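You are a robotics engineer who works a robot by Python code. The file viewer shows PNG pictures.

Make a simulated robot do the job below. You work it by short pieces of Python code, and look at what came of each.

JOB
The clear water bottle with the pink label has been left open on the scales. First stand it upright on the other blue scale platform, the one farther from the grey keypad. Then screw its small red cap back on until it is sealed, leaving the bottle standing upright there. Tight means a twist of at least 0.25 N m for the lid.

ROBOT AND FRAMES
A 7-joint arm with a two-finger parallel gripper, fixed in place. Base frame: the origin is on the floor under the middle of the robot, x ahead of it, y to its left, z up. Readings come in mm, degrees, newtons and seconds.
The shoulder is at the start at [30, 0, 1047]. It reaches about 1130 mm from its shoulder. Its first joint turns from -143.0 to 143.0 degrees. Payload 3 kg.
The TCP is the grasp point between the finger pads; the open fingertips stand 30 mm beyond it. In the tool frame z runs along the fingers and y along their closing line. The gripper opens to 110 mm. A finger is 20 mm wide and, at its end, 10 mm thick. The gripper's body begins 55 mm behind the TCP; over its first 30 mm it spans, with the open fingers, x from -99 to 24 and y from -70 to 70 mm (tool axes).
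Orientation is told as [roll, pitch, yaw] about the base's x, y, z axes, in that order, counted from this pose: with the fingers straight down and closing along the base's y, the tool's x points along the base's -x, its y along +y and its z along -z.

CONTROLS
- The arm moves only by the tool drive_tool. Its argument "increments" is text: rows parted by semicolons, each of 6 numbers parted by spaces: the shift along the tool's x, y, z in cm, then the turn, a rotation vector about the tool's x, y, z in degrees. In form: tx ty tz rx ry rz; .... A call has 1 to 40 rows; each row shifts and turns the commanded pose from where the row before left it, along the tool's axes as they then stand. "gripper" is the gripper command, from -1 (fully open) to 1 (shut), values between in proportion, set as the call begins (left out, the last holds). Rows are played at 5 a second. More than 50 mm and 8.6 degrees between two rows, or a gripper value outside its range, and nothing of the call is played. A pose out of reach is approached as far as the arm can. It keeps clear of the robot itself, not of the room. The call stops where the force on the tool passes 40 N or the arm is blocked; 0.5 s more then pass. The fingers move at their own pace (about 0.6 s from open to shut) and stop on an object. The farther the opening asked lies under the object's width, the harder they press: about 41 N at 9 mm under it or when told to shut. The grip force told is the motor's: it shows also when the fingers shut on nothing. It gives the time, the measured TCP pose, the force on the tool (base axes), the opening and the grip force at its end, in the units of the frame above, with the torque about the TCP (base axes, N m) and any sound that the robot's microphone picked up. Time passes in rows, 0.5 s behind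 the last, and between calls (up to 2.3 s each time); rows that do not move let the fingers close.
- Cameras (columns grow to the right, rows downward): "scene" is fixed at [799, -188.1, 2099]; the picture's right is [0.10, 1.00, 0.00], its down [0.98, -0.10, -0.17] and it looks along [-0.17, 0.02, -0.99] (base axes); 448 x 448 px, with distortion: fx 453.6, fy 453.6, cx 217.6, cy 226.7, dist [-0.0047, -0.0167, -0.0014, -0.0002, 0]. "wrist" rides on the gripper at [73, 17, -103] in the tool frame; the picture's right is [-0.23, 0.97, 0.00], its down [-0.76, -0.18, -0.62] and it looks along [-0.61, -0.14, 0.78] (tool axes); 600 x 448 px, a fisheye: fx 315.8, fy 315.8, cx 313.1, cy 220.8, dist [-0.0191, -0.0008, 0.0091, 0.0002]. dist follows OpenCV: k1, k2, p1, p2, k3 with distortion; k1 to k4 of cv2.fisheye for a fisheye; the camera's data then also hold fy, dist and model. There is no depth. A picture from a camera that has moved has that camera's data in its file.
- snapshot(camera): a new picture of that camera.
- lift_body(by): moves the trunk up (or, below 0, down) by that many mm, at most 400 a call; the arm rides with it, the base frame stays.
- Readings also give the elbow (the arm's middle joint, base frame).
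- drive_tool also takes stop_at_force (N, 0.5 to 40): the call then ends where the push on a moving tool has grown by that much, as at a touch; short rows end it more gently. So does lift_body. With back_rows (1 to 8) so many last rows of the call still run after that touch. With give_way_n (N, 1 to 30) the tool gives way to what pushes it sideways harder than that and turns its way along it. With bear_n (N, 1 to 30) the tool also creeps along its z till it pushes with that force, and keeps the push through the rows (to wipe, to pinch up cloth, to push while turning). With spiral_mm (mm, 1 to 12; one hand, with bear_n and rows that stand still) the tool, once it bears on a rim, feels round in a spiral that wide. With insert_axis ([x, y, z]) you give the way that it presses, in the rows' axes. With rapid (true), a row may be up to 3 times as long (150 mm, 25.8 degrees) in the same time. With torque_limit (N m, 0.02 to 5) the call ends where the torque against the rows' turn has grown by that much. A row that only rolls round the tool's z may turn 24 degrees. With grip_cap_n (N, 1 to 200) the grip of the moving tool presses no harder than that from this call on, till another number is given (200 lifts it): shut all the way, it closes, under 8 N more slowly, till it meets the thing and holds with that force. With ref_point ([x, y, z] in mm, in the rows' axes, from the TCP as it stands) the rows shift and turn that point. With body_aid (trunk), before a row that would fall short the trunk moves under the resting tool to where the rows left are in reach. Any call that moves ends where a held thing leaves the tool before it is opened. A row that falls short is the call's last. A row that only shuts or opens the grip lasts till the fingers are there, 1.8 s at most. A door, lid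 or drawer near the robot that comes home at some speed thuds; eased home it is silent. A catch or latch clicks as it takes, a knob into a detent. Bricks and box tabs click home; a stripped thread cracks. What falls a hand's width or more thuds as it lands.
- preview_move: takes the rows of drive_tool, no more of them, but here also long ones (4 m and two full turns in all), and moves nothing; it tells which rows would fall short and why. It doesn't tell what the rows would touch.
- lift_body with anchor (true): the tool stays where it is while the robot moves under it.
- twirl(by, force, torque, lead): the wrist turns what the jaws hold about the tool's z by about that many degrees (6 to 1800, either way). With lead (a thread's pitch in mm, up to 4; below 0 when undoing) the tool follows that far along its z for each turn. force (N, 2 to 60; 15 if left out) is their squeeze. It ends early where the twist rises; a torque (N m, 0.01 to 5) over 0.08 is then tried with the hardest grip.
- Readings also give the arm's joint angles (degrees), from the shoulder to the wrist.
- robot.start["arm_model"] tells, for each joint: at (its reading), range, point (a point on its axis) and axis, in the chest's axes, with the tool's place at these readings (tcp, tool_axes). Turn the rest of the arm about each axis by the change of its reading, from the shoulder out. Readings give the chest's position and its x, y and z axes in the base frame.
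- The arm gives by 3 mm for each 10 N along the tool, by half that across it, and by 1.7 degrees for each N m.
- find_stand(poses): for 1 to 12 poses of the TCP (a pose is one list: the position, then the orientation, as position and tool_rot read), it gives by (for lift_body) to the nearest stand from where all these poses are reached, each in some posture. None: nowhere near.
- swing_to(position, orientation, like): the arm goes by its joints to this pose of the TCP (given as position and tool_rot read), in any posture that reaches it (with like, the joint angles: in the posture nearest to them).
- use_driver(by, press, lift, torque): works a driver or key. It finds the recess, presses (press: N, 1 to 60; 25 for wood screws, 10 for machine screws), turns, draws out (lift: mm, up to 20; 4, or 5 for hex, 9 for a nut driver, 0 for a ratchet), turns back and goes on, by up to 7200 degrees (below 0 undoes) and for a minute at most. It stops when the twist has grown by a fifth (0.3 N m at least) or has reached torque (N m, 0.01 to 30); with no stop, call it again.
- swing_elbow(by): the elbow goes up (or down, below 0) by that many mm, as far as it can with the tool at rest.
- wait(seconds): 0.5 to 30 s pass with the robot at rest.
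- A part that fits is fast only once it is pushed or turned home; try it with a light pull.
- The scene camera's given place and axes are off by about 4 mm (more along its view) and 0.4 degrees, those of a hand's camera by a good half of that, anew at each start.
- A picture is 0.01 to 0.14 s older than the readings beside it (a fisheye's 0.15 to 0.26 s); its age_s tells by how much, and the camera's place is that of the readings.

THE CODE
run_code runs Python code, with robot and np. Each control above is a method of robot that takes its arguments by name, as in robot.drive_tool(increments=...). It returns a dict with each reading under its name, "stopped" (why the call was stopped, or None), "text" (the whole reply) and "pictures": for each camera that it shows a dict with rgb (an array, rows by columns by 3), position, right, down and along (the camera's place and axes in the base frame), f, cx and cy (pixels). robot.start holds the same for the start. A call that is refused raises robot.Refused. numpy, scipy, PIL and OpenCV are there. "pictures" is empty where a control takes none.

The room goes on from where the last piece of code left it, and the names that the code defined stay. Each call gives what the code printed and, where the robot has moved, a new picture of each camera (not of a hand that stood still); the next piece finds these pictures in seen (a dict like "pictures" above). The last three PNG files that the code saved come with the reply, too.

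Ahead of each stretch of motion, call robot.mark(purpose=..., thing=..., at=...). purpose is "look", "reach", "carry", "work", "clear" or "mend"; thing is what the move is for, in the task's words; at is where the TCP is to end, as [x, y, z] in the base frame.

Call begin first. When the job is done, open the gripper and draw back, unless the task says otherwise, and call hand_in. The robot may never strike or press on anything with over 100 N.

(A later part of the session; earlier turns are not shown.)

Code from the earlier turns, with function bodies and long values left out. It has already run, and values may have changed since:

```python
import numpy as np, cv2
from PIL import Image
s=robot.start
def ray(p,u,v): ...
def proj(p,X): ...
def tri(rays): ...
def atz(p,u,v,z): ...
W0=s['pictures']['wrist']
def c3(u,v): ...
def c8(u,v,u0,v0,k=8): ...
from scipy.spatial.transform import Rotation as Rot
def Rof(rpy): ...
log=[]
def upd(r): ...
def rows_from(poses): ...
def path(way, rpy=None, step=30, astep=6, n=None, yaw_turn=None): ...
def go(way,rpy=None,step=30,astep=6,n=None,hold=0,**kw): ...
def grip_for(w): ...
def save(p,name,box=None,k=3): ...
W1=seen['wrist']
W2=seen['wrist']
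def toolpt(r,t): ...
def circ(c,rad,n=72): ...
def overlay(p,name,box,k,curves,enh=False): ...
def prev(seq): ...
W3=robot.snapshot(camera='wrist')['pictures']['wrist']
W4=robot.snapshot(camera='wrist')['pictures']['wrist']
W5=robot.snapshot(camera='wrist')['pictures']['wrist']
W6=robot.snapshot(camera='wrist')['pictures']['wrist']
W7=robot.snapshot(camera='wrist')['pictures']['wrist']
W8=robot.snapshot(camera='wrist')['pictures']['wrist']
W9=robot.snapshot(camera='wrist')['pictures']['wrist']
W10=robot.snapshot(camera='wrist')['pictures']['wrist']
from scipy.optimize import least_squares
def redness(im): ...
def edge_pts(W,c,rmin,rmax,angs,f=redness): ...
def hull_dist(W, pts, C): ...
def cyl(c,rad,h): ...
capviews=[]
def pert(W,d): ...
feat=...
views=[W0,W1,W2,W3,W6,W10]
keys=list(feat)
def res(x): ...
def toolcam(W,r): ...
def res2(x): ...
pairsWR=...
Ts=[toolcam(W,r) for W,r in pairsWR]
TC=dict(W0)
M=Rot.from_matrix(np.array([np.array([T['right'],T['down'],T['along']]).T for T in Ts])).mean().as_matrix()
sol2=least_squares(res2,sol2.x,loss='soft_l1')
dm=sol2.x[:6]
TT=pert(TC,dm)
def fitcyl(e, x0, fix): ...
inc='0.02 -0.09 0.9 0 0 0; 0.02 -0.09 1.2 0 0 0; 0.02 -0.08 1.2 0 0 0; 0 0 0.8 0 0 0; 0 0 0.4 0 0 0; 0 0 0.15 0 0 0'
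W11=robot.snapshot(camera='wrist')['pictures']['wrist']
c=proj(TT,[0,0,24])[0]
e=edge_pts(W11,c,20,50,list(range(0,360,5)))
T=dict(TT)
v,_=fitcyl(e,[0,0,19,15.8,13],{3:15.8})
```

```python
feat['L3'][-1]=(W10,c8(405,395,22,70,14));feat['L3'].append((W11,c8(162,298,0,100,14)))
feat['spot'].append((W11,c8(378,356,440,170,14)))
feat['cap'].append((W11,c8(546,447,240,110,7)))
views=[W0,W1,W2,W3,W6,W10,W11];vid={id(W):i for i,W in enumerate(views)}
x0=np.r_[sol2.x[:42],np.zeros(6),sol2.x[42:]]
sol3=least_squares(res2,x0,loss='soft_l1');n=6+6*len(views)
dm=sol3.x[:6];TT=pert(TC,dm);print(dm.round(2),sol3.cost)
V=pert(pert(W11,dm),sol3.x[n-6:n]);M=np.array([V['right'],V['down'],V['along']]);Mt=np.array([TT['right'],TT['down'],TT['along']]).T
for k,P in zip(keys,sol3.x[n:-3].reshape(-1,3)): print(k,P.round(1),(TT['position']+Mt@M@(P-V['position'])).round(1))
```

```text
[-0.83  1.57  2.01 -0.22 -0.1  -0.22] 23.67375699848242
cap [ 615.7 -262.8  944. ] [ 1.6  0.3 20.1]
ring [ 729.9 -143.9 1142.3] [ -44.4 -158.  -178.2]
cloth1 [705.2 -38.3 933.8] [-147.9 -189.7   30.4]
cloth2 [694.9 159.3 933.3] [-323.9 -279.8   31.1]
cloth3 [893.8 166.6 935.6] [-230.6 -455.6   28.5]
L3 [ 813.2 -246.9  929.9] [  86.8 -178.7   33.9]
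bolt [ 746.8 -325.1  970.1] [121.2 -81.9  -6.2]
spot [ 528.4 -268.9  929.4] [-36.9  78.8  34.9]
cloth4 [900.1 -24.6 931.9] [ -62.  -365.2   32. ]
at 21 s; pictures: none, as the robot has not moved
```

```python
robot.mark(purpose='reach',thing='small red cap',at=[615.5,-262,961.5])
r=upd(robot.drive_tool(increments='0.1 0.02 0.15 0 0 0; 0 0 0 0 0 0; 0 0 0 0 0 0; 0 0 0 0 0 0; 0 0 0 0 0 0',gripper=1,grip_cap_n=200))
W12=robot.snapshot(camera='wrist')['pictures']['wrist']
T=dict(TT);T['rgb']=W12['rgb']
e=edge_pts(W12,c,20,50,list(range(45,135,4))+list(range(215,320,4)))
for z in (17,19,21): print(fitcyl(e,[0,0,z,16,14],{2:z}))
v,_=fitcyl(e,[0,0,19,15.7,13],{2:19})
overlay(T,'a.png',(240,110,400,240),7,[circ(v[:3],v[3]),circ(v[:3]+[0,0,v[4]],v[3])])
```

```text
{'stopped': None, 't': 22.1, 'position': [617.0, -261.4, 963.5], 'tool_rot': [0.1, 0.0, 120.0], 'contact_force': [-0.9, 0.0, 2.3], 'mean force': [-0.79, 0.1, 2.75], 'ft_torque': [-0.04, 0.05, -0.02], 'width': 30.6, 'grip_force': 41.0, 'joint angles': [27.0, 19.6, -2.5, 16.5, 3.2, 18.5, -144.4], 'elbow': [452.8, -186.7, 1364.3], "joints allow a turn about the tool's z of": [310.0, -30.0], 'trunk travel left (down, up)': [-426.0, 64.0]}
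(array([ 0.62,  0.27, 17.  , 15.04, 15.86]), 0.3)
(array([-0.57,  0.03, 19.  , 15.29, 16.13]), 0.3)
(array([-1.75, -0.22, 21.  , 15.54, 16.4 ]), 0.3)
at 22 s; pictures: scene, wrist, a.png
```

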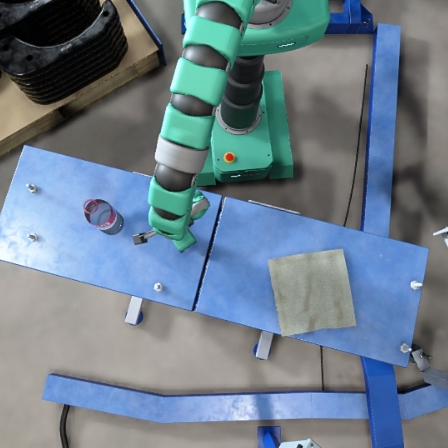

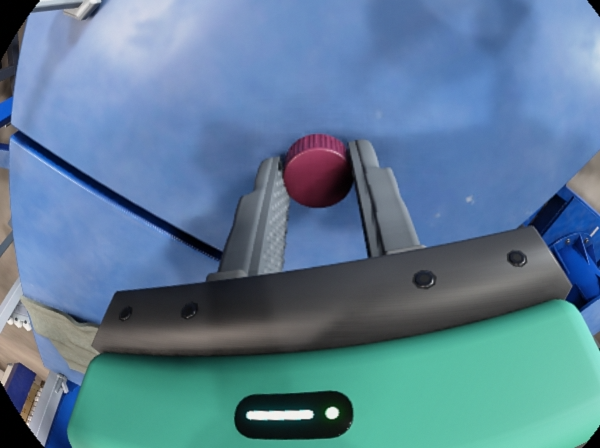

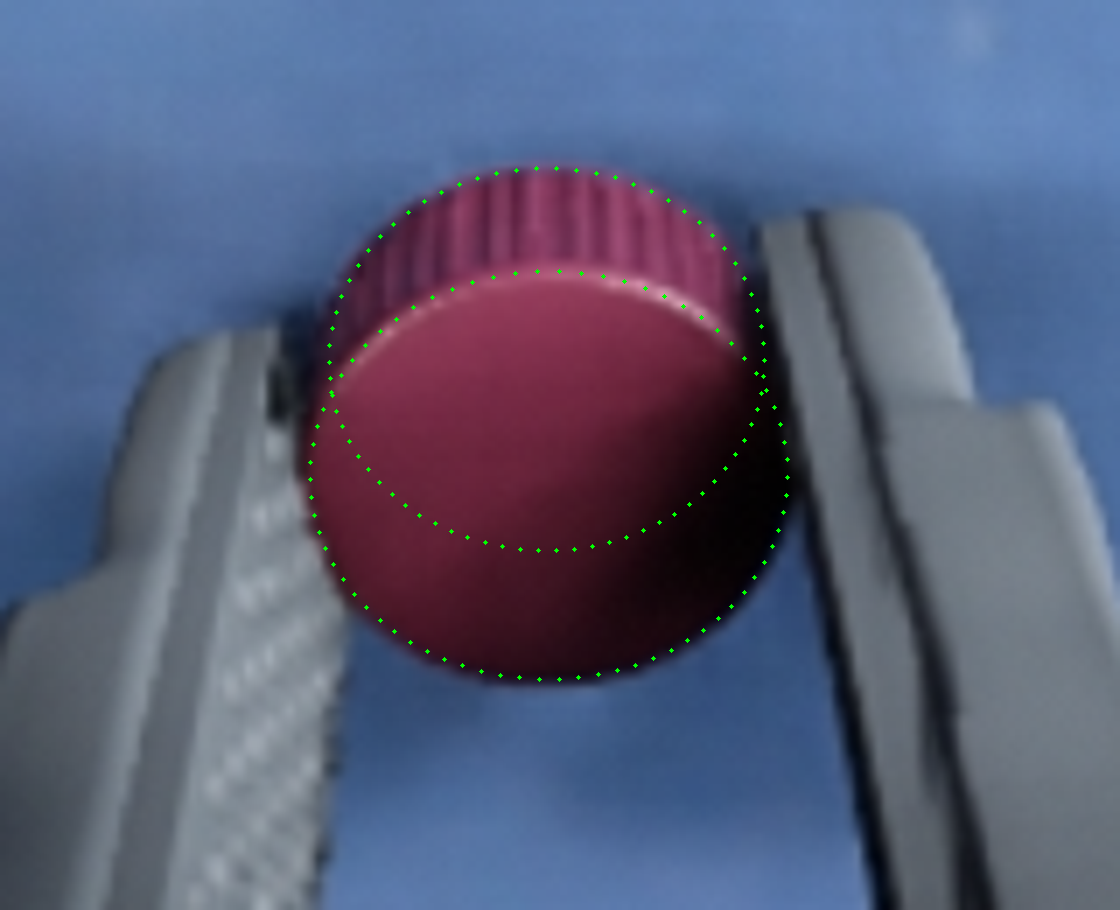

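```python
def tview(W):
    T=dict(TT);T['rgb']=W['rgb'];return T
def ringfit(W,c,rr,zs,angs=range(0,360,5),h=2):
    e=edge_pts(W,c,rr-5,rr+5,list(angs))
    return [fitcyl(e,[0,0,z,16,h],{2:z,4:h}) for z in zs],e
o,e=ringfit(W9,c8(507,472,270,120,10),32,(24,27,30));print(*o,sep='\n')
o,e3=ringfit(W3,c8(508,388,230,100,6),32,(24,27,30));print(*o,sep='\n')
save(W9,'a.png',(265,35,375,125),12);save(W3,'b.png',(260,35,370,125),12)
```

```text
(array([ 1.61,  1.48, 24.  , 15.47,  2.  ]), 0.49)
(array([-0.03,  1.16, 27.  , 15.84,  2.  ]), 0.49)
(array([-1.68,  0.84, 30.  , 16.21,  2.  ]), 0.49)
(array([ 3.45, -0.99, 24.  , 15.26,  2.  ]), 0.66)
(array([ 1.85, -1.36, 27.  , 15.63,  2.  ]), 0.66)
(array([ 0.25, -1.74, 30.  , 16.  ,  2.  ]), 0.66)
at 22 s; pictures: a.png, b.png
```

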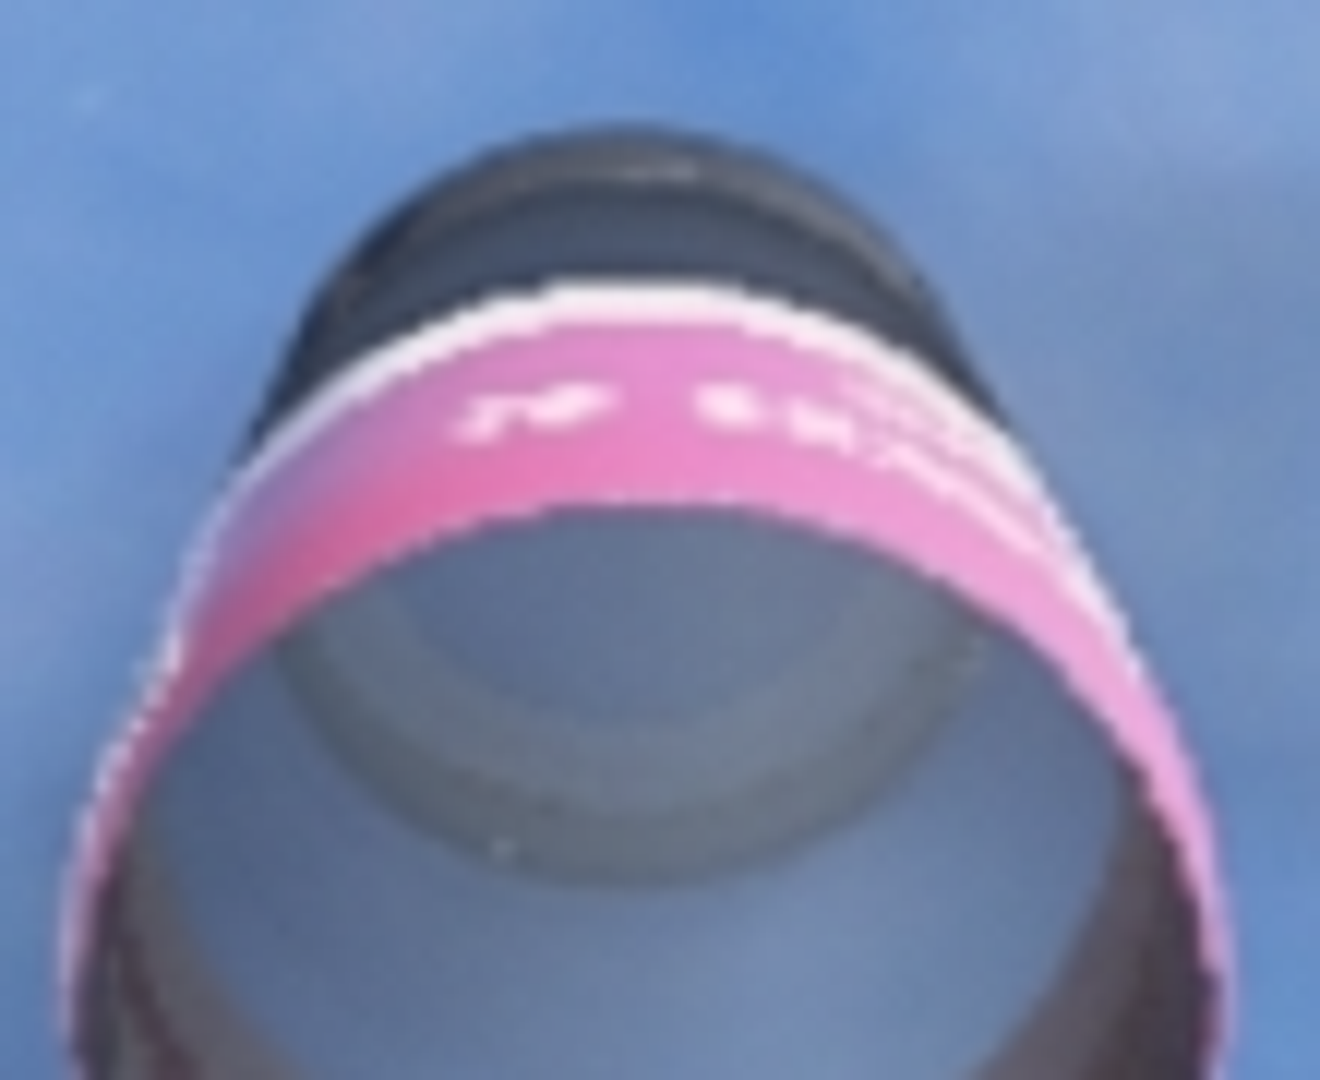

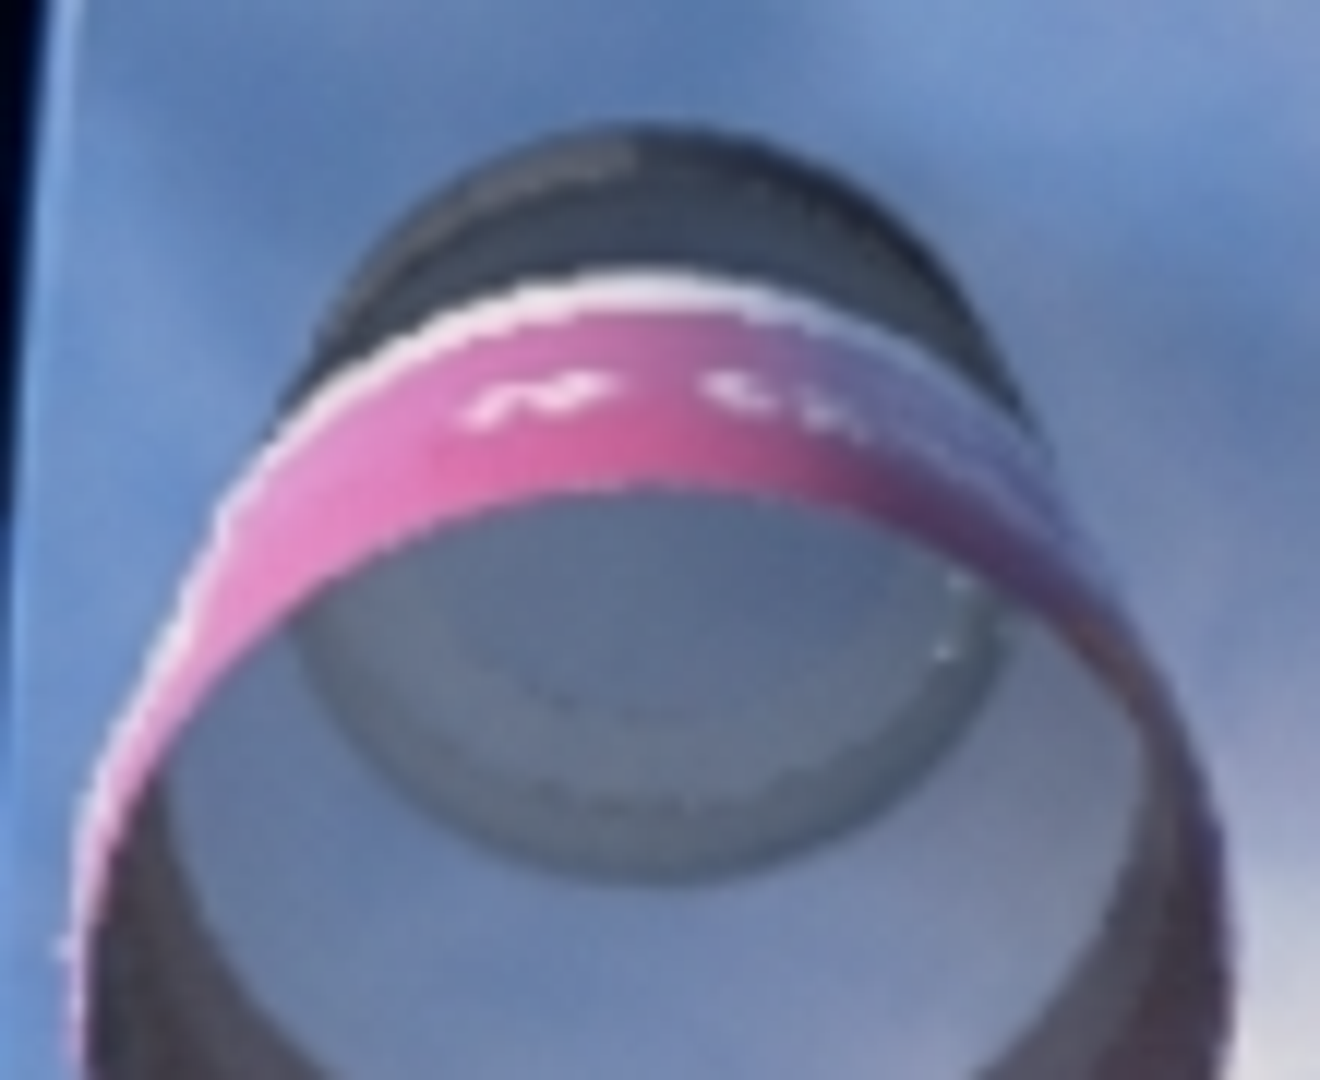

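```python
b9=np.array([c8(u,v,265,35,12) for u,v in [(632,125),(500,150),(400,215),(760,150),(880,235),(632,888),(500,862),(390,795),(310,710),(780,858),(890,785),(965,695)]])
b3=np.array([c8(u,v,260,35,12) for u,v in [(658,122),(520,150),(410,222),(790,145),(900,215),(658,888),(520,863),(410,795),(325,700),(800,860),(910,790),(990,690)]])
for b,zb in ((b9,238.6),(b3,239.2)):
    for h in (3,8,16): print(h,fitcyl(b,[0,0,zb-h,33,h],{2:zb-h,4:h}))
m9=np.array([c8(u,v,270,120,10) for u,v in [(515,935),(400,915),(300,860),(235,775),(212,690),(630,915),(730,858),(795,775),(820,690),(515,430),(350,455),(270,515),(680,445),(760,500)]])
for z in (8,11,14): print(fitcyl(m9[:9],[0,0,z,13,0],{2:z,4:.01}))
im=W9['rgb'][120:230,270:370].astype(float);im=np.clip((im-np.percentile(im,20,axis=(0,1)))/(np.percentile(im,97,axis=(0,1))-np.percentile(im,20,axis=(0,1)))*255,0,255).astype(np.uint8)
Image.fromarray(im).resize((1000,1100),Image.BICUBIC).save('b.png')
overlay(tview(W9),'a.png',(270,120,370,230),10,[circ([0,1.2,27],15.84,40),circ([0,1.2,11],13.2,40)])
```

```text
3 (array([ -3.21,   0.84, 235.6 ,  35.14,   3.  ]), 0.64)
8 (array([ -2.41,   0.97, 230.6 ,  34.38,   8.  ]), 0.58)
16 (array([ -1.12,   1.2 , 222.6 ,  33.19,  16.  ]), 0.48)
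3 (array([ -2.52,  -2.24, 236.2 ,  35.45,   3.  ]), 0.58)
8 (array([ -1.71,  -2.07, 231.2 ,  34.7 ,   8.  ]), 0.52)
16 (array([ -0.42,  -1.74, 223.2 ,  33.51,  16.  ]), 0.43)
(array([1.010e+00, 1.670e+00, 8.000e+00, 1.263e+01, 1.000e-02]), 0.08)
(array([-9.000e-01,  1.310e+00,  1.100e+01,  1.297e+01,  1.000e-02]), 0.08)
(array([-2.810e+00,  9.500e-01,  1.400e+01,  1.332e+01,  1.000e-02]), 0.08)
at 22 s; pictures: b.png, a.png
```

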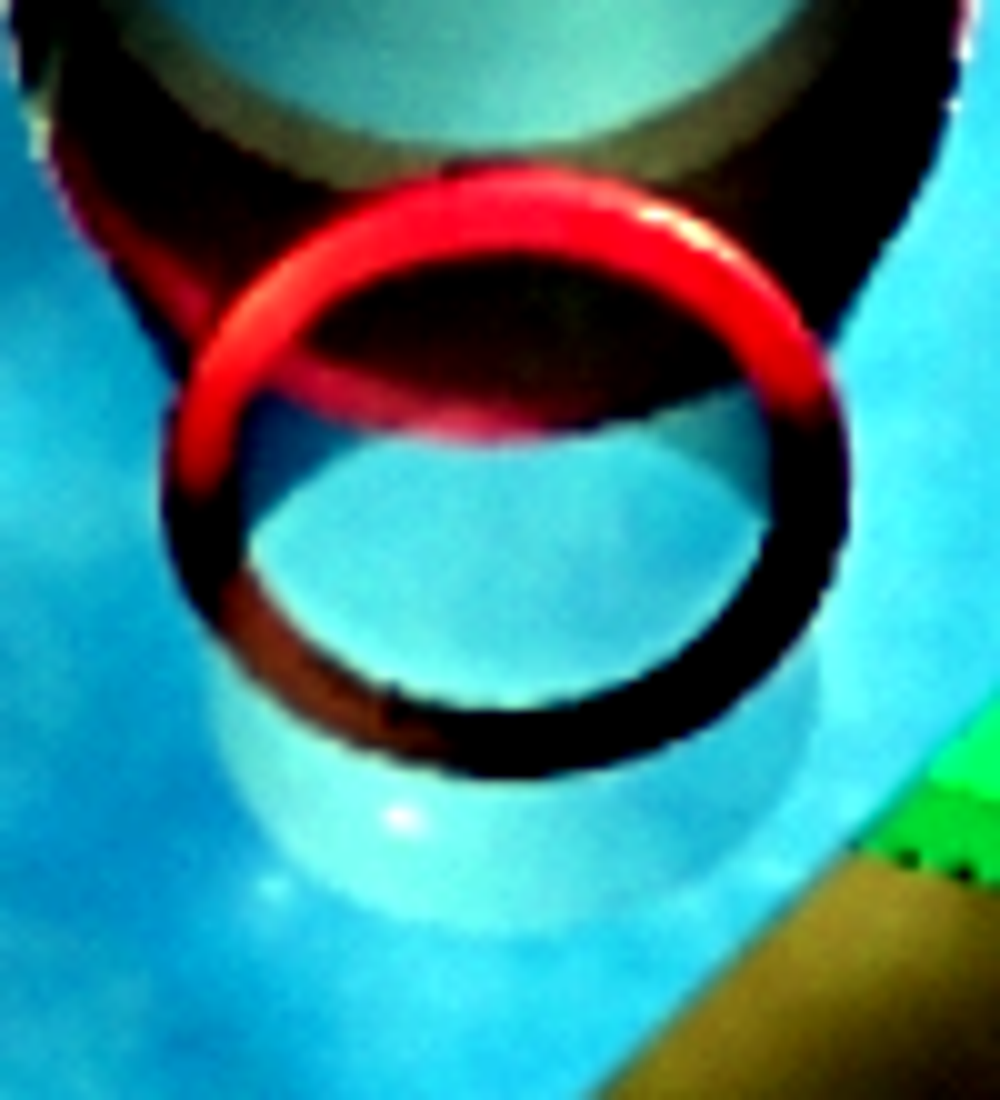

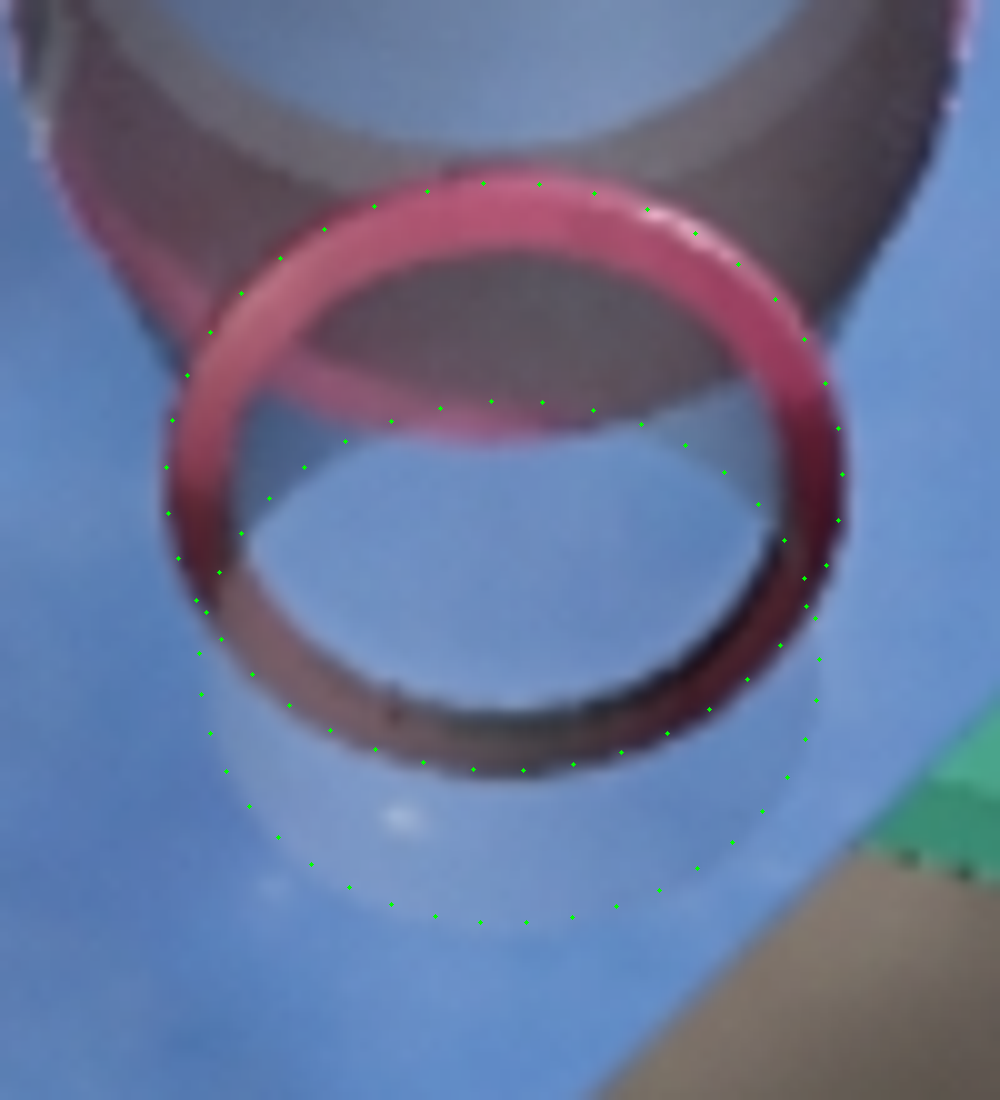

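```python
def seg(a,b,n=15): return np.linspace(a,b,n)
w=27.7/2+.87
overlay(tview(W7),'a.png',(270,140,310,200),22,[seg([9.5,-w,30],[-9.5,-w,30])])
overlay(tview(W5),'b.png',(270,140,310,200),22,[])
overlay(tview(W7),'c.png',(330,130,370,190),22,[seg([9.5,w,30],[-9.5,w,30])])
o,e7=ringfit(W7,c8(437,673,230,30,5),32,(24,27,30),angs=list(range(30,140,4))+list(range(205,320,4)));print(*o,sep='\n')
```

```text
(array([ 3.17, -0.09, 24.  , 15.33,  2.  ]), 0.53)
(array([ 1.56, -0.44, 27.  , 15.7 ,  2.  ]), 0.53)
(array([-0.04, -0.79, 30.  , 16.07,  2.  ]), 0.53)
at 22 s; pictures: a.png, b.png, c.png
```

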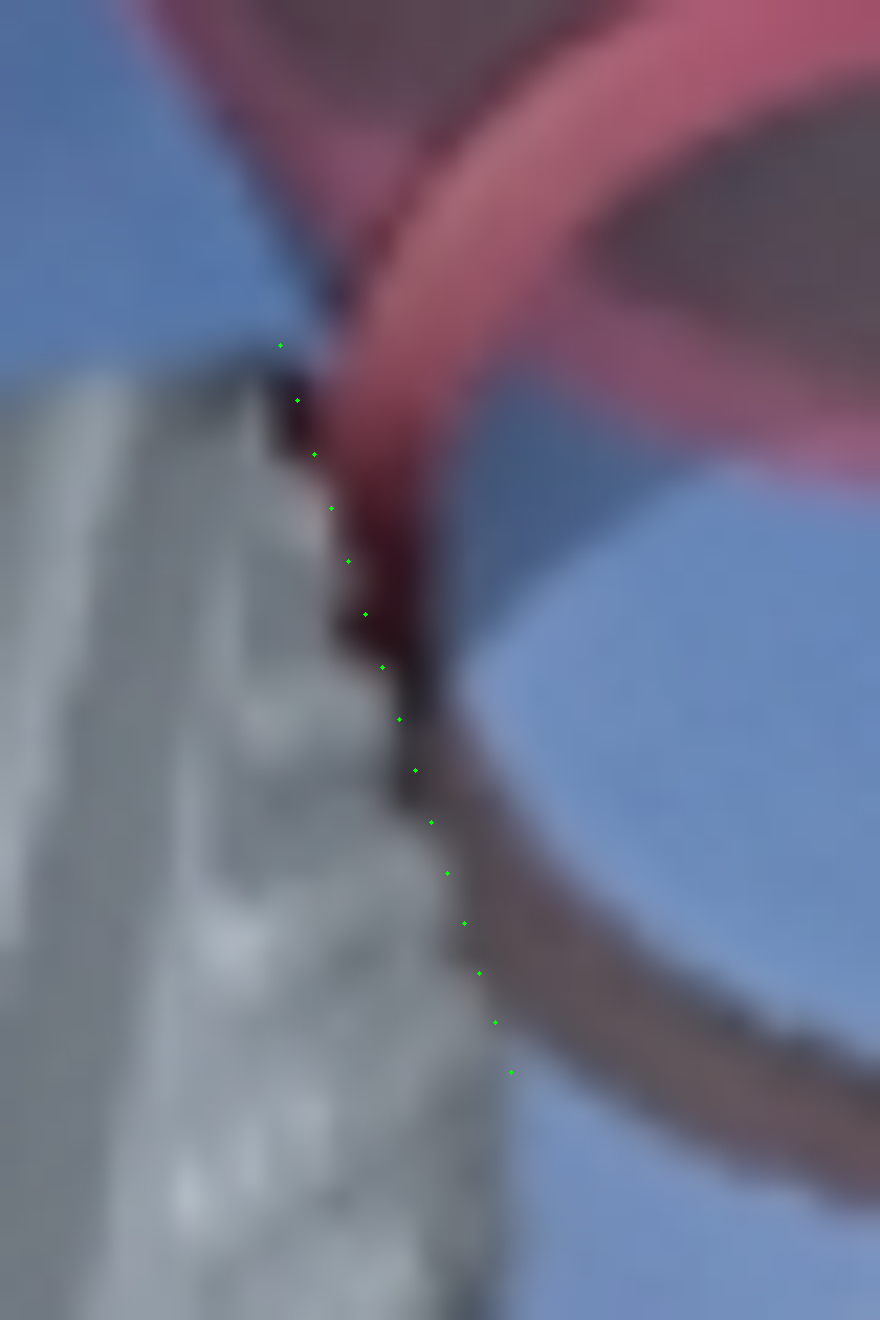

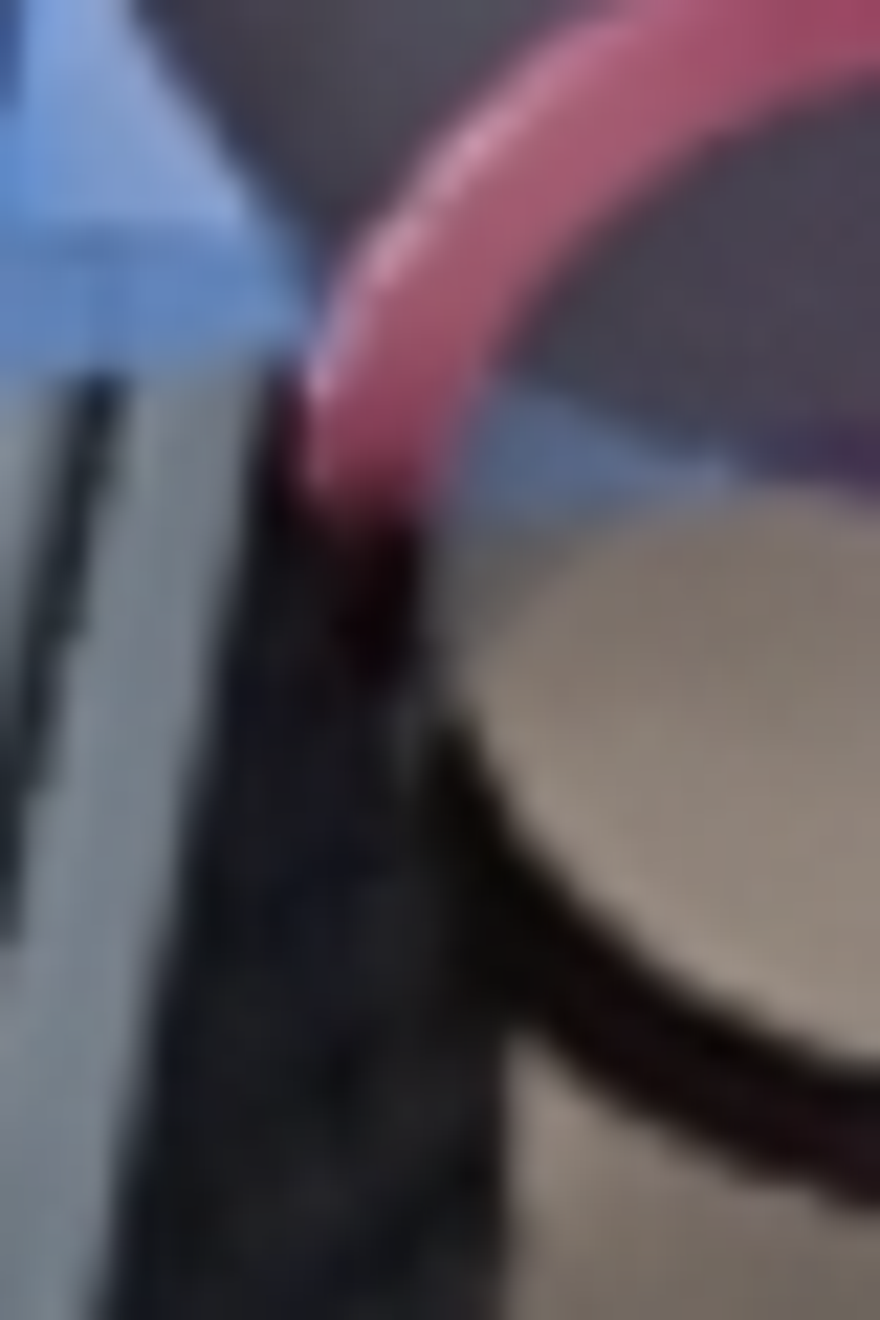

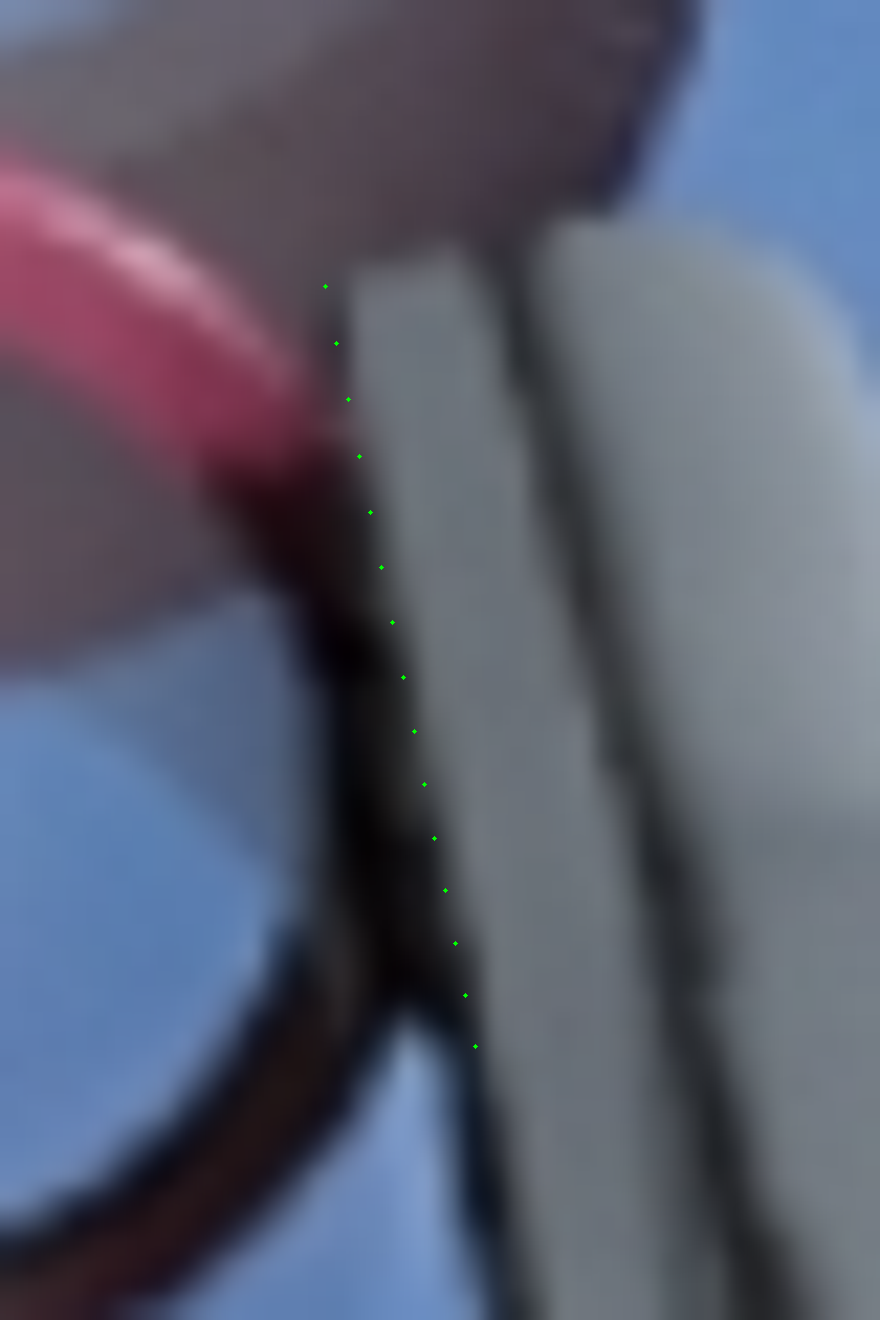

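```python
robot.mark(purpose='carry',thing='small red cap',at=[568.3,-429.7,1202])
r=go([[616,-262,1150],[605,-305,1230],[568.3,-429.7,1232],[568.3,-429.7,1202]],[0,0,120],step=38,hold=1)
W13=robot.snapshot(camera='wrist')['pictures']['wrist']
zr=r['position'][2]-1139.3
overlay(tview(W13),'a.png',(255,30,385,220),7,[circ([-.5,0,zr],16.1,40),circ([-.5,0,zr-17.5],13.1,40)])
```

```text
{'stopped': None, 't': 25.6, 'position': [565.4, -428.8, 1200.2], 'tool_rot': [-0.1, 0.2, 120.0], 'contact_force': [0.4, 1.2, 0.3], 'ft_torque': [0.0, -0.03, 0.0], 'width': 30.6, 'grip_force': 41.3, 'joint angles': [33.9, 18.9, 3.1, 5.4, -3.4, 33.8, -159.7], 'elbow': [381.5, -277.6, 1458.5], "joints allow a turn about the tool's z of": [340.0, -10.0], 'trunk travel left (down, up)': [-426.0, 64.0]}
at 26 s; pictures: scene, wrist, a.png
```

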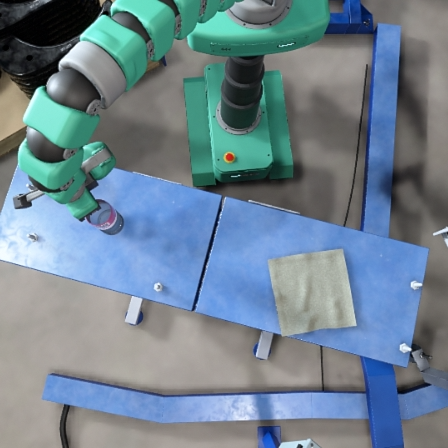

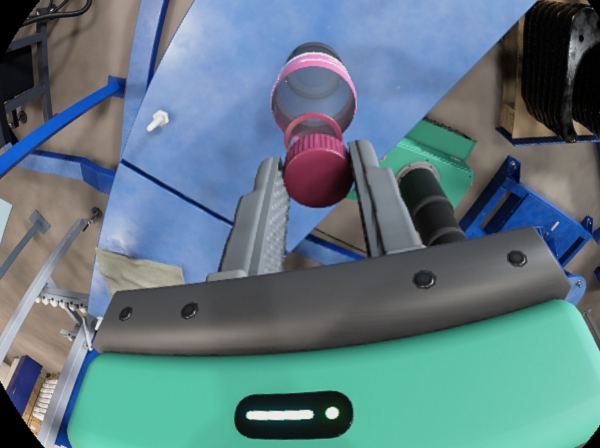

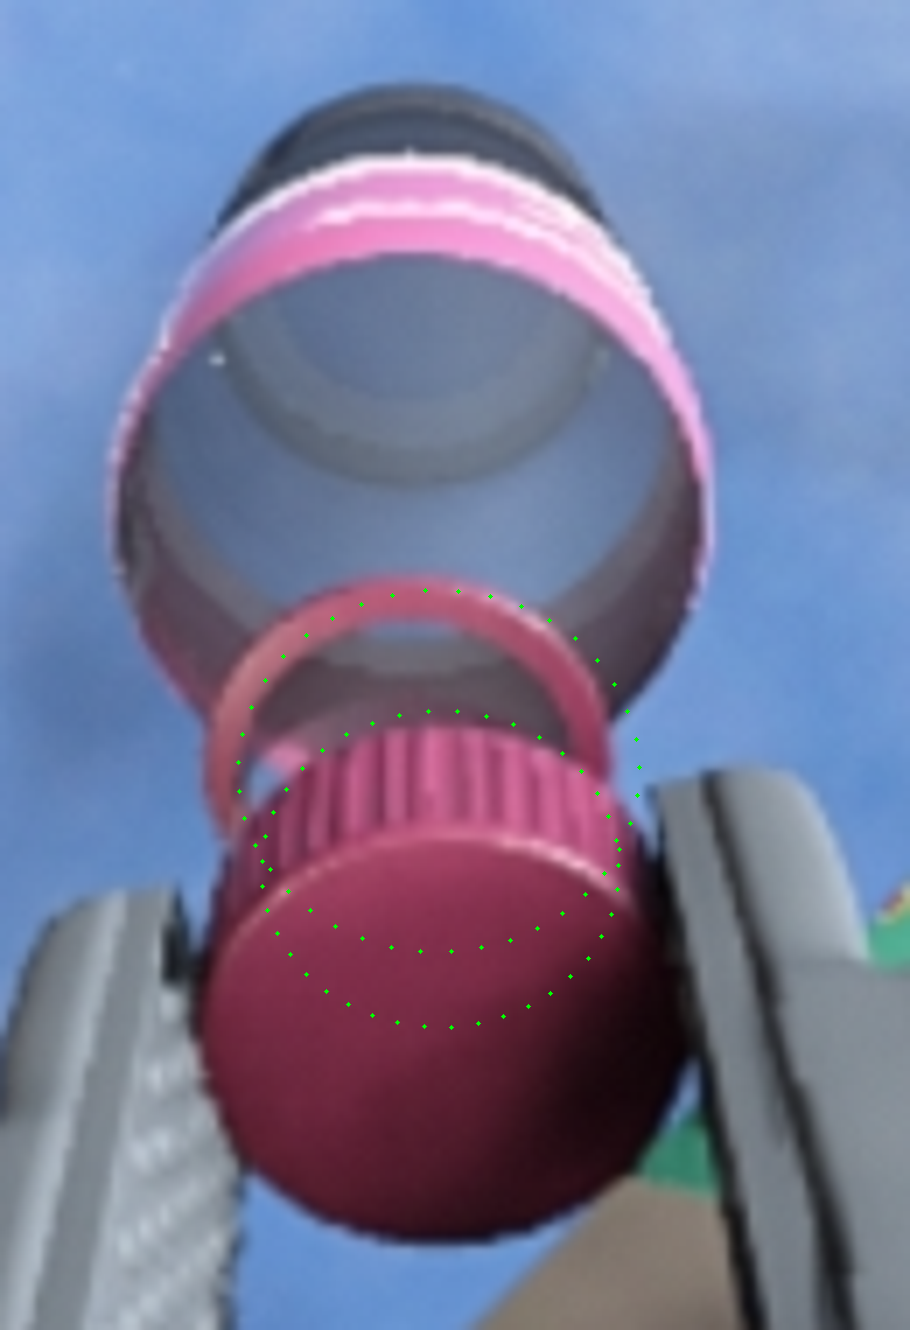

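```python
cc=c8(408,770,255,30,7)
e13=edge_pts(W13,cc,24,33,list(range(165,355,4)))
for z in (59,61,63): print('ring',fitcyl(e13,[0,0,z,16,2],{2:z,4:2}))
e9=edge_pts(W9,c8(507,472,270,120,10),27,37,list(range(165,355,4)));print('ring9',fitcyl(e9,[0,0,29,16,2],{2:29,4:2}))
b13=np.array([c8(u,v,255,30,7) for u,v in [(412,84),(340,100),(280,140),(490,100),(550,145),(412,489),(340,475),(280,437),(240,385),(490,472),(550,430),(590,378)]])
print('base',fitcyl(b13,[0,0,258,33,12],{2:270.6-12,4:12}),fitcyl(b9,[0,0,258,33,12],{2:238.6-12,4:12}))
# label outline left/right
for W,cc_,r0 in ((W9,(318.7,115),48),(W13,(313.7,102),43)):
    e=edge_pts(W,cc_,r0-6,r0+6,list(range(-25,10,3))+list(range(170,205,3)));print(e[:,0].min(),e[:,0].max())
e=edge_pts(W13,c,20,50,list(range(45,135,4)))
print('cap',fitcyl(e,[0,0,19,15.8,14],{2:19.5,3:15.8,4:14}))
e=edge_pts(W12,c,20,50,list(range(45,135,4)))
print('cap before',fitcyl(e,[0,0,19,15.8,14],{2:19.5,3:15.8,4:14}))
print(W13['position'],W9['position'],W8['position'],W7['position'])
```

```text
ring (array([ 1.08, -2.25, 59.  , 16.2 ,  2.  ]), 0.36)
ring (array([ 0.22, -2.46, 61.  , 16.4 ,  2.  ]), 0.36)
ring (array([-0.65, -2.67, 63.  , 16.61,  2.  ]), 0.36)
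ring9 (array([-0.93,  1.  , 29.  , 15.97,  2.  ]), 0.62)
base (array([-1.600e-01, -2.770e+00,  2.586e+02,  3.334e+01,  1.200e+01]), 0.58) (array([ -1.76,   1.08, 226.6 ,  33.78,  12.  ]), 0.53)
269.2075390897585 367.5702114412339
269.52692544575586 356.53637201794515
cap (array([ 0.04, -0.34, 19.5 , 15.8 , 14.  ]), 0.44)
cap before (array([-0.33, -0.26, 19.5 , 15.8 , 14.  ]), 0.19)
[ 588.2 -502.6 1302.5] [ 592.3 -503.5 1271.1] [ 592.3 -503.5 1271.1] [ 591.2 -503.7 1271.9]
at 26 s; pictures: none, as the robot has not moved
```

```python
robot.mark(purpose='carry',thing='small red cap',at=[568.8,-429.5,1193])
r=upd(robot.drive_tool(increments='0.04 -0.13 0.3 0 0 0; 0.03 -0.10 0.35 0 0 0; 0 0 0 0 0 0'))
W14=robot.snapshot(camera='wrist')['pictures']['wrist']
cc=proj(TT,[0,0,55])[0]
e14=edge_pts(W14,cc,25,35,list(range(180,345,4)))
for z in (52,54,56): print('ring',fitcyl(e14,[0,0,z,16,2],{2:z,4:2,3:16.25}))
overlay(tview(W14),'a.png',(255,30,385,220),7,[circ([-.3,-.2,54],16.2,40),circ([-.3,-.2,56],16.2,40)])
```

```text
{'stopped': None, 't': 26.4, 'position': [567.9, -429.3, 1193.7], 'tool_rot': [0.0, 0.1, 120.0], 'contact_force': [-0.8, 0.5, -0.7], 'ft_torque': [0.03, -0.02, 0.0], 'width': 30.6, 'grip_force': 41.2, 'joint angles': [33.8, 19.0, 3.0, 5.5, -3.3, 33.5, -159.5], 'elbow': [384.4, -279.3, 1454.9], "joints allow a turn about the tool's z of": [340.0, -10.0], 'trunk travel left (down, up)': [-426.0, 64.0]}
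ring (array([ 2.56,  0.4 , 52.  , 16.25,  2.  ]), 0.46)
ring (array([ 1.92,  0.26, 54.  , 16.25,  2.  ]), 0.42)
ring (array([ 1.28,  0.12, 56.  , 16.25,  2.  ]), 0.44)
at 26 s; pictures: scene, wrist, a.png
```

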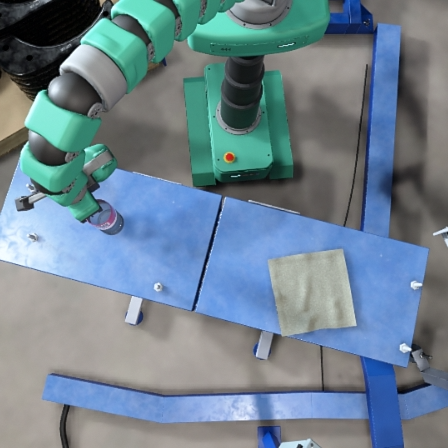

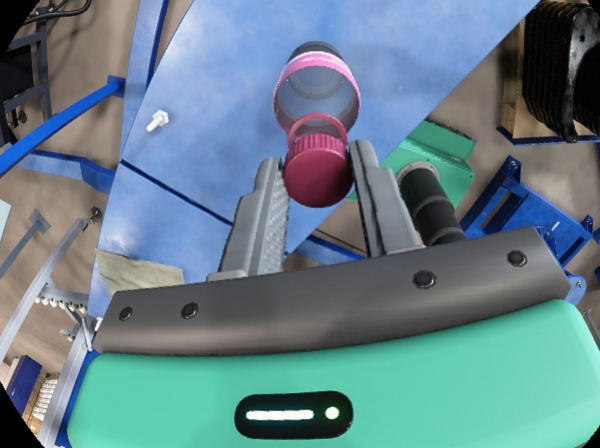

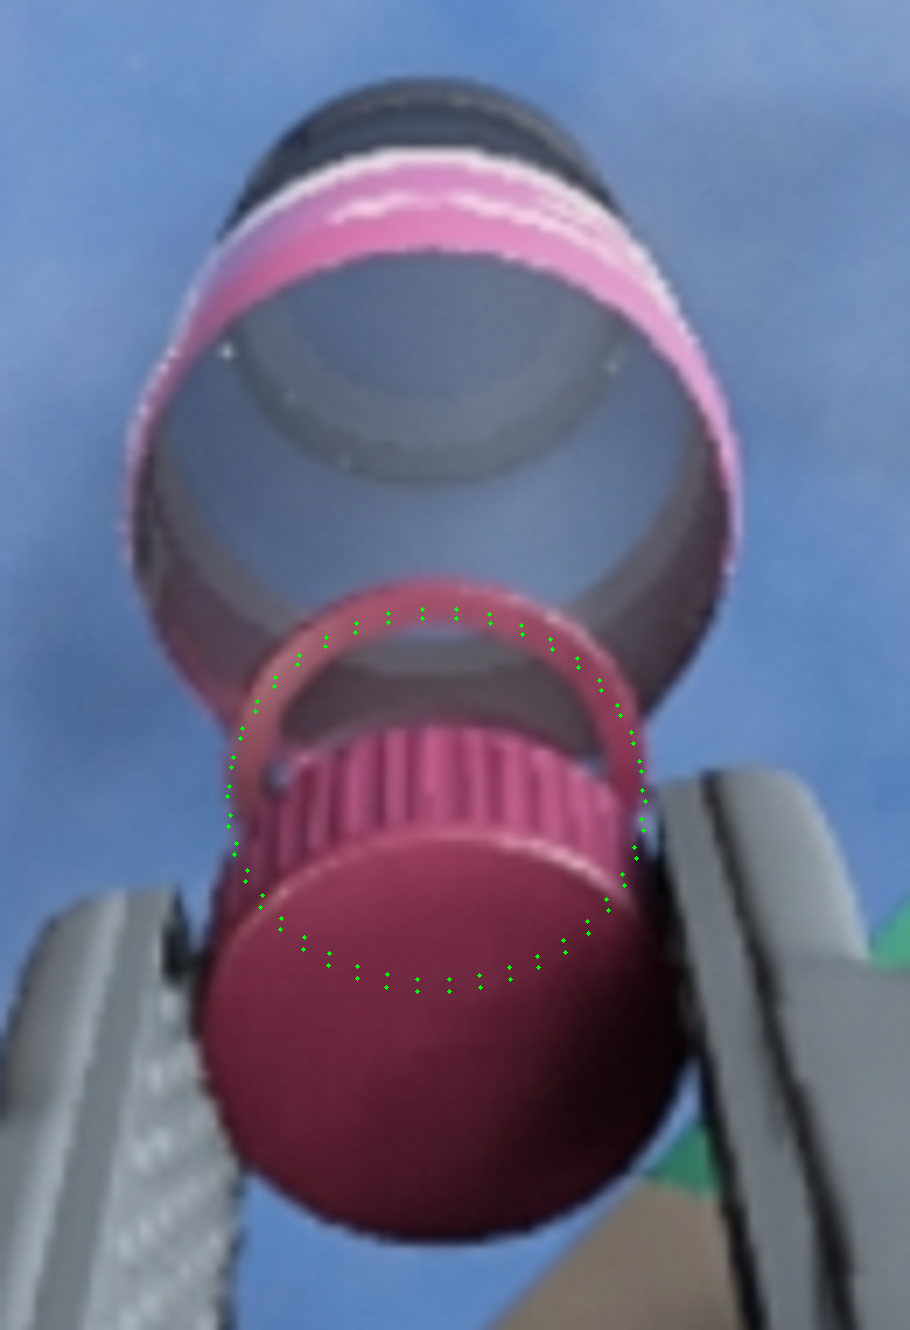

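```python
o=robot.snapshot(camera='wrist');W15=o['pictures']['wrist'];print(o.get('t'),W15['position'],W14['position'],W15['age_s'])
def gray(W): return cv2.cvtColor(W['rgb'],cv2.COLOR_RGB2GRAY)
def track(A,B,pts):
    p=np.array(pts,np.float32).reshape(-1,1,2)
    q,st,err=cv2.calcOpticalFlowPyrLK(gray(A),gray(B),p,None,winSize=(15,15),maxLevel=2)
    return q.reshape(-1,2)
print(track(W14,W15,[(158,120),(317,116),(315,44)])-[(158,120),(317,116),(315,44)])
mask=np.zeros((448,600),np.uint8);mask[5:225,10:590]=255;mask[30:260,265:375]=0;mask[130:300,195:430]=0
P=cv2.goodFeaturesToTrack(gray(W13),120,.02,8,mask=mask).reshape(-1,2)
Q=track(W13,W15,P)
for p,q in zip(P,Q):
    if p[0]<130 or p[0]>420: pass
d=Q-P
im=cv2.resize(W13['rgb'],None,fx=3,fy=3,interpolation=cv2.INTER_CUBIC)
for p,q in zip(P,d): cv2.arrowedLine(im,tuple((p*3).astype(int)),tuple((p*3+q*30).astype(int)),(255,255,0),1)
Image.fromarray(im[:800]).save('a.png')
```

```text
None [ 591.4 -502.6 1296.5] [ 591.4 -502.6 1296.5] 0.194
[[-0.47492981  0.58620453]
 [-4.28781128  4.01977539]
 [-0.19219971 -0.08259583]]
at 26 s; pictures: a.png
```

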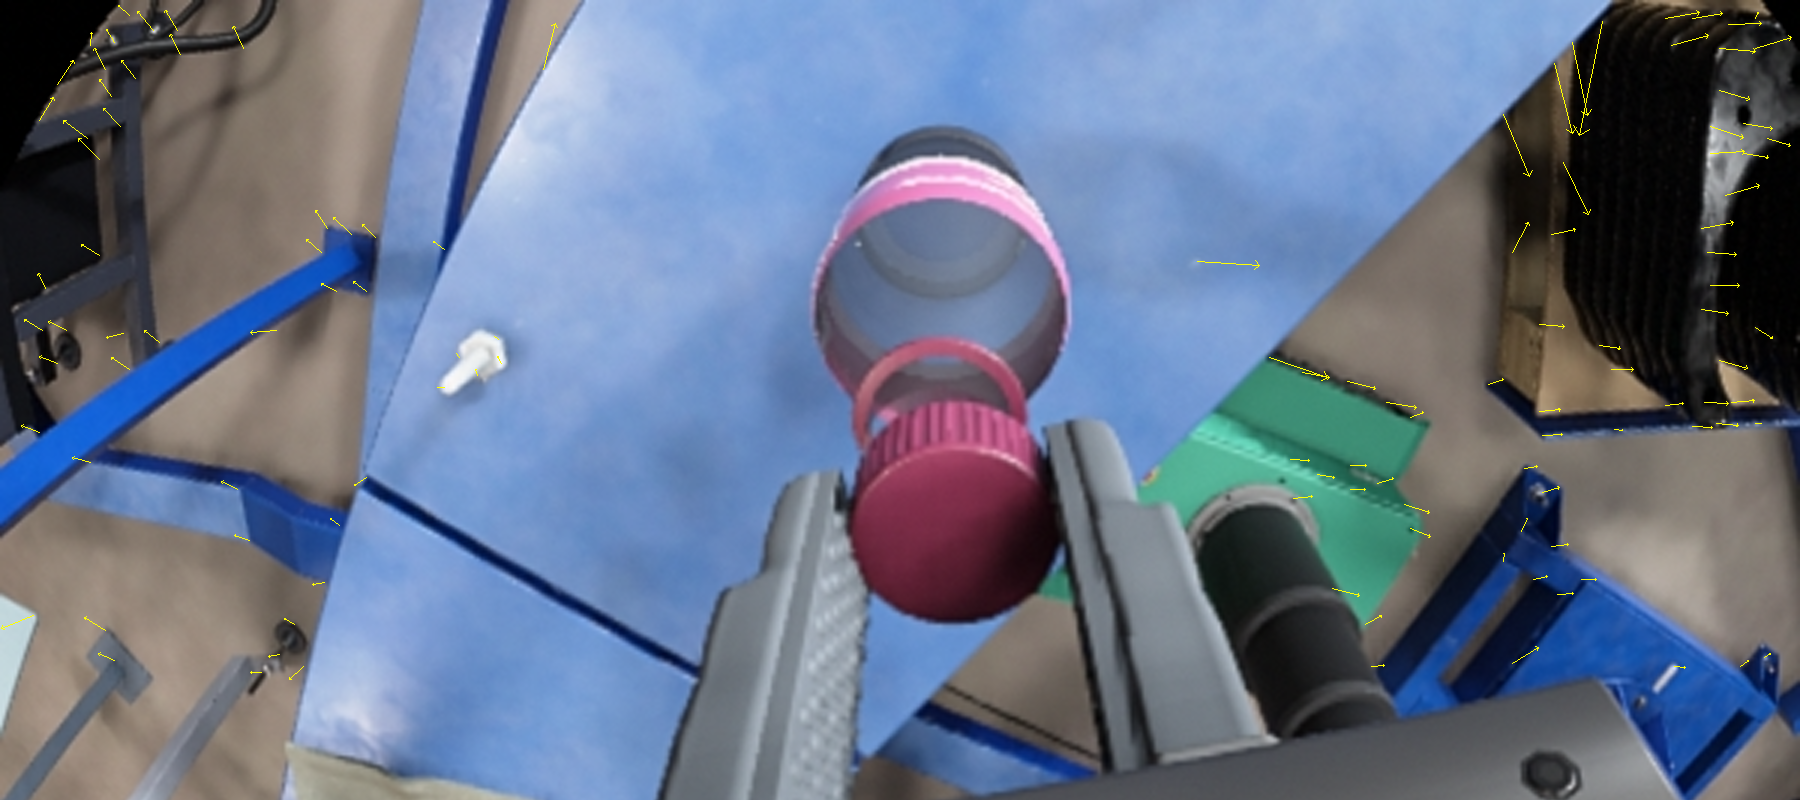

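```python
for W in (W13,W14,W15):
    zz=60.5 if W is W13 else 54
    cc=proj(TT,[1,-2.4 if W is W13 else 0,zz+1])[0]
    e=edge_pts(W,cc,24,35,list(range(178,345,3)))
    print(fitcyl(e,[0,0,zz,16,2],{2:zz,4:2}),fitcyl(e,[0,0,zz,16,2],{2:zz,4:2,3:16.1}))
e=edge_pts(W9,c8(507,472,270,120,10),27,39,list(range(178,345,3)));print(fitcyl(e,[0,0,29,16,2],{2:29,4:2}),fitcyl(e,[0,0,29,16,2],{2:29,4:2,3:16.1}))
Image.fromarray(np.hstack([W['rgb'][35:150,265:370] for W in (W14,W15)])).resize((210*8,115*8),Image.BICUBIC).save('a.png')
```

```text
(array([ 0.24, -2.47, 60.5 , 16.57,  2.  ]), 0.46) (array([ 0.8 , -2.46, 60.5 , 16.1 ,  2.  ]), 0.58)
(array([ 1.83,  0.24, 54.  , 16.36,  2.  ]), 0.47) (array([ 2.12,  0.27, 54.  , 16.1 ,  2.  ]), 0.51)
(array([ 1.86,  0.23, 54.  , 16.34,  2.  ]), 0.47) (array([ 2.13,  0.26, 54.  , 16.1 ,  2.  ]), 0.5)
(array([-0.9 ,  1.  , 29.  , 15.99,  2.  ]), 0.72) (array([-1.02,  1.01, 29.  , 16.1 ,  2.  ]), 0.73)
at 26 s; pictures: a.png
```

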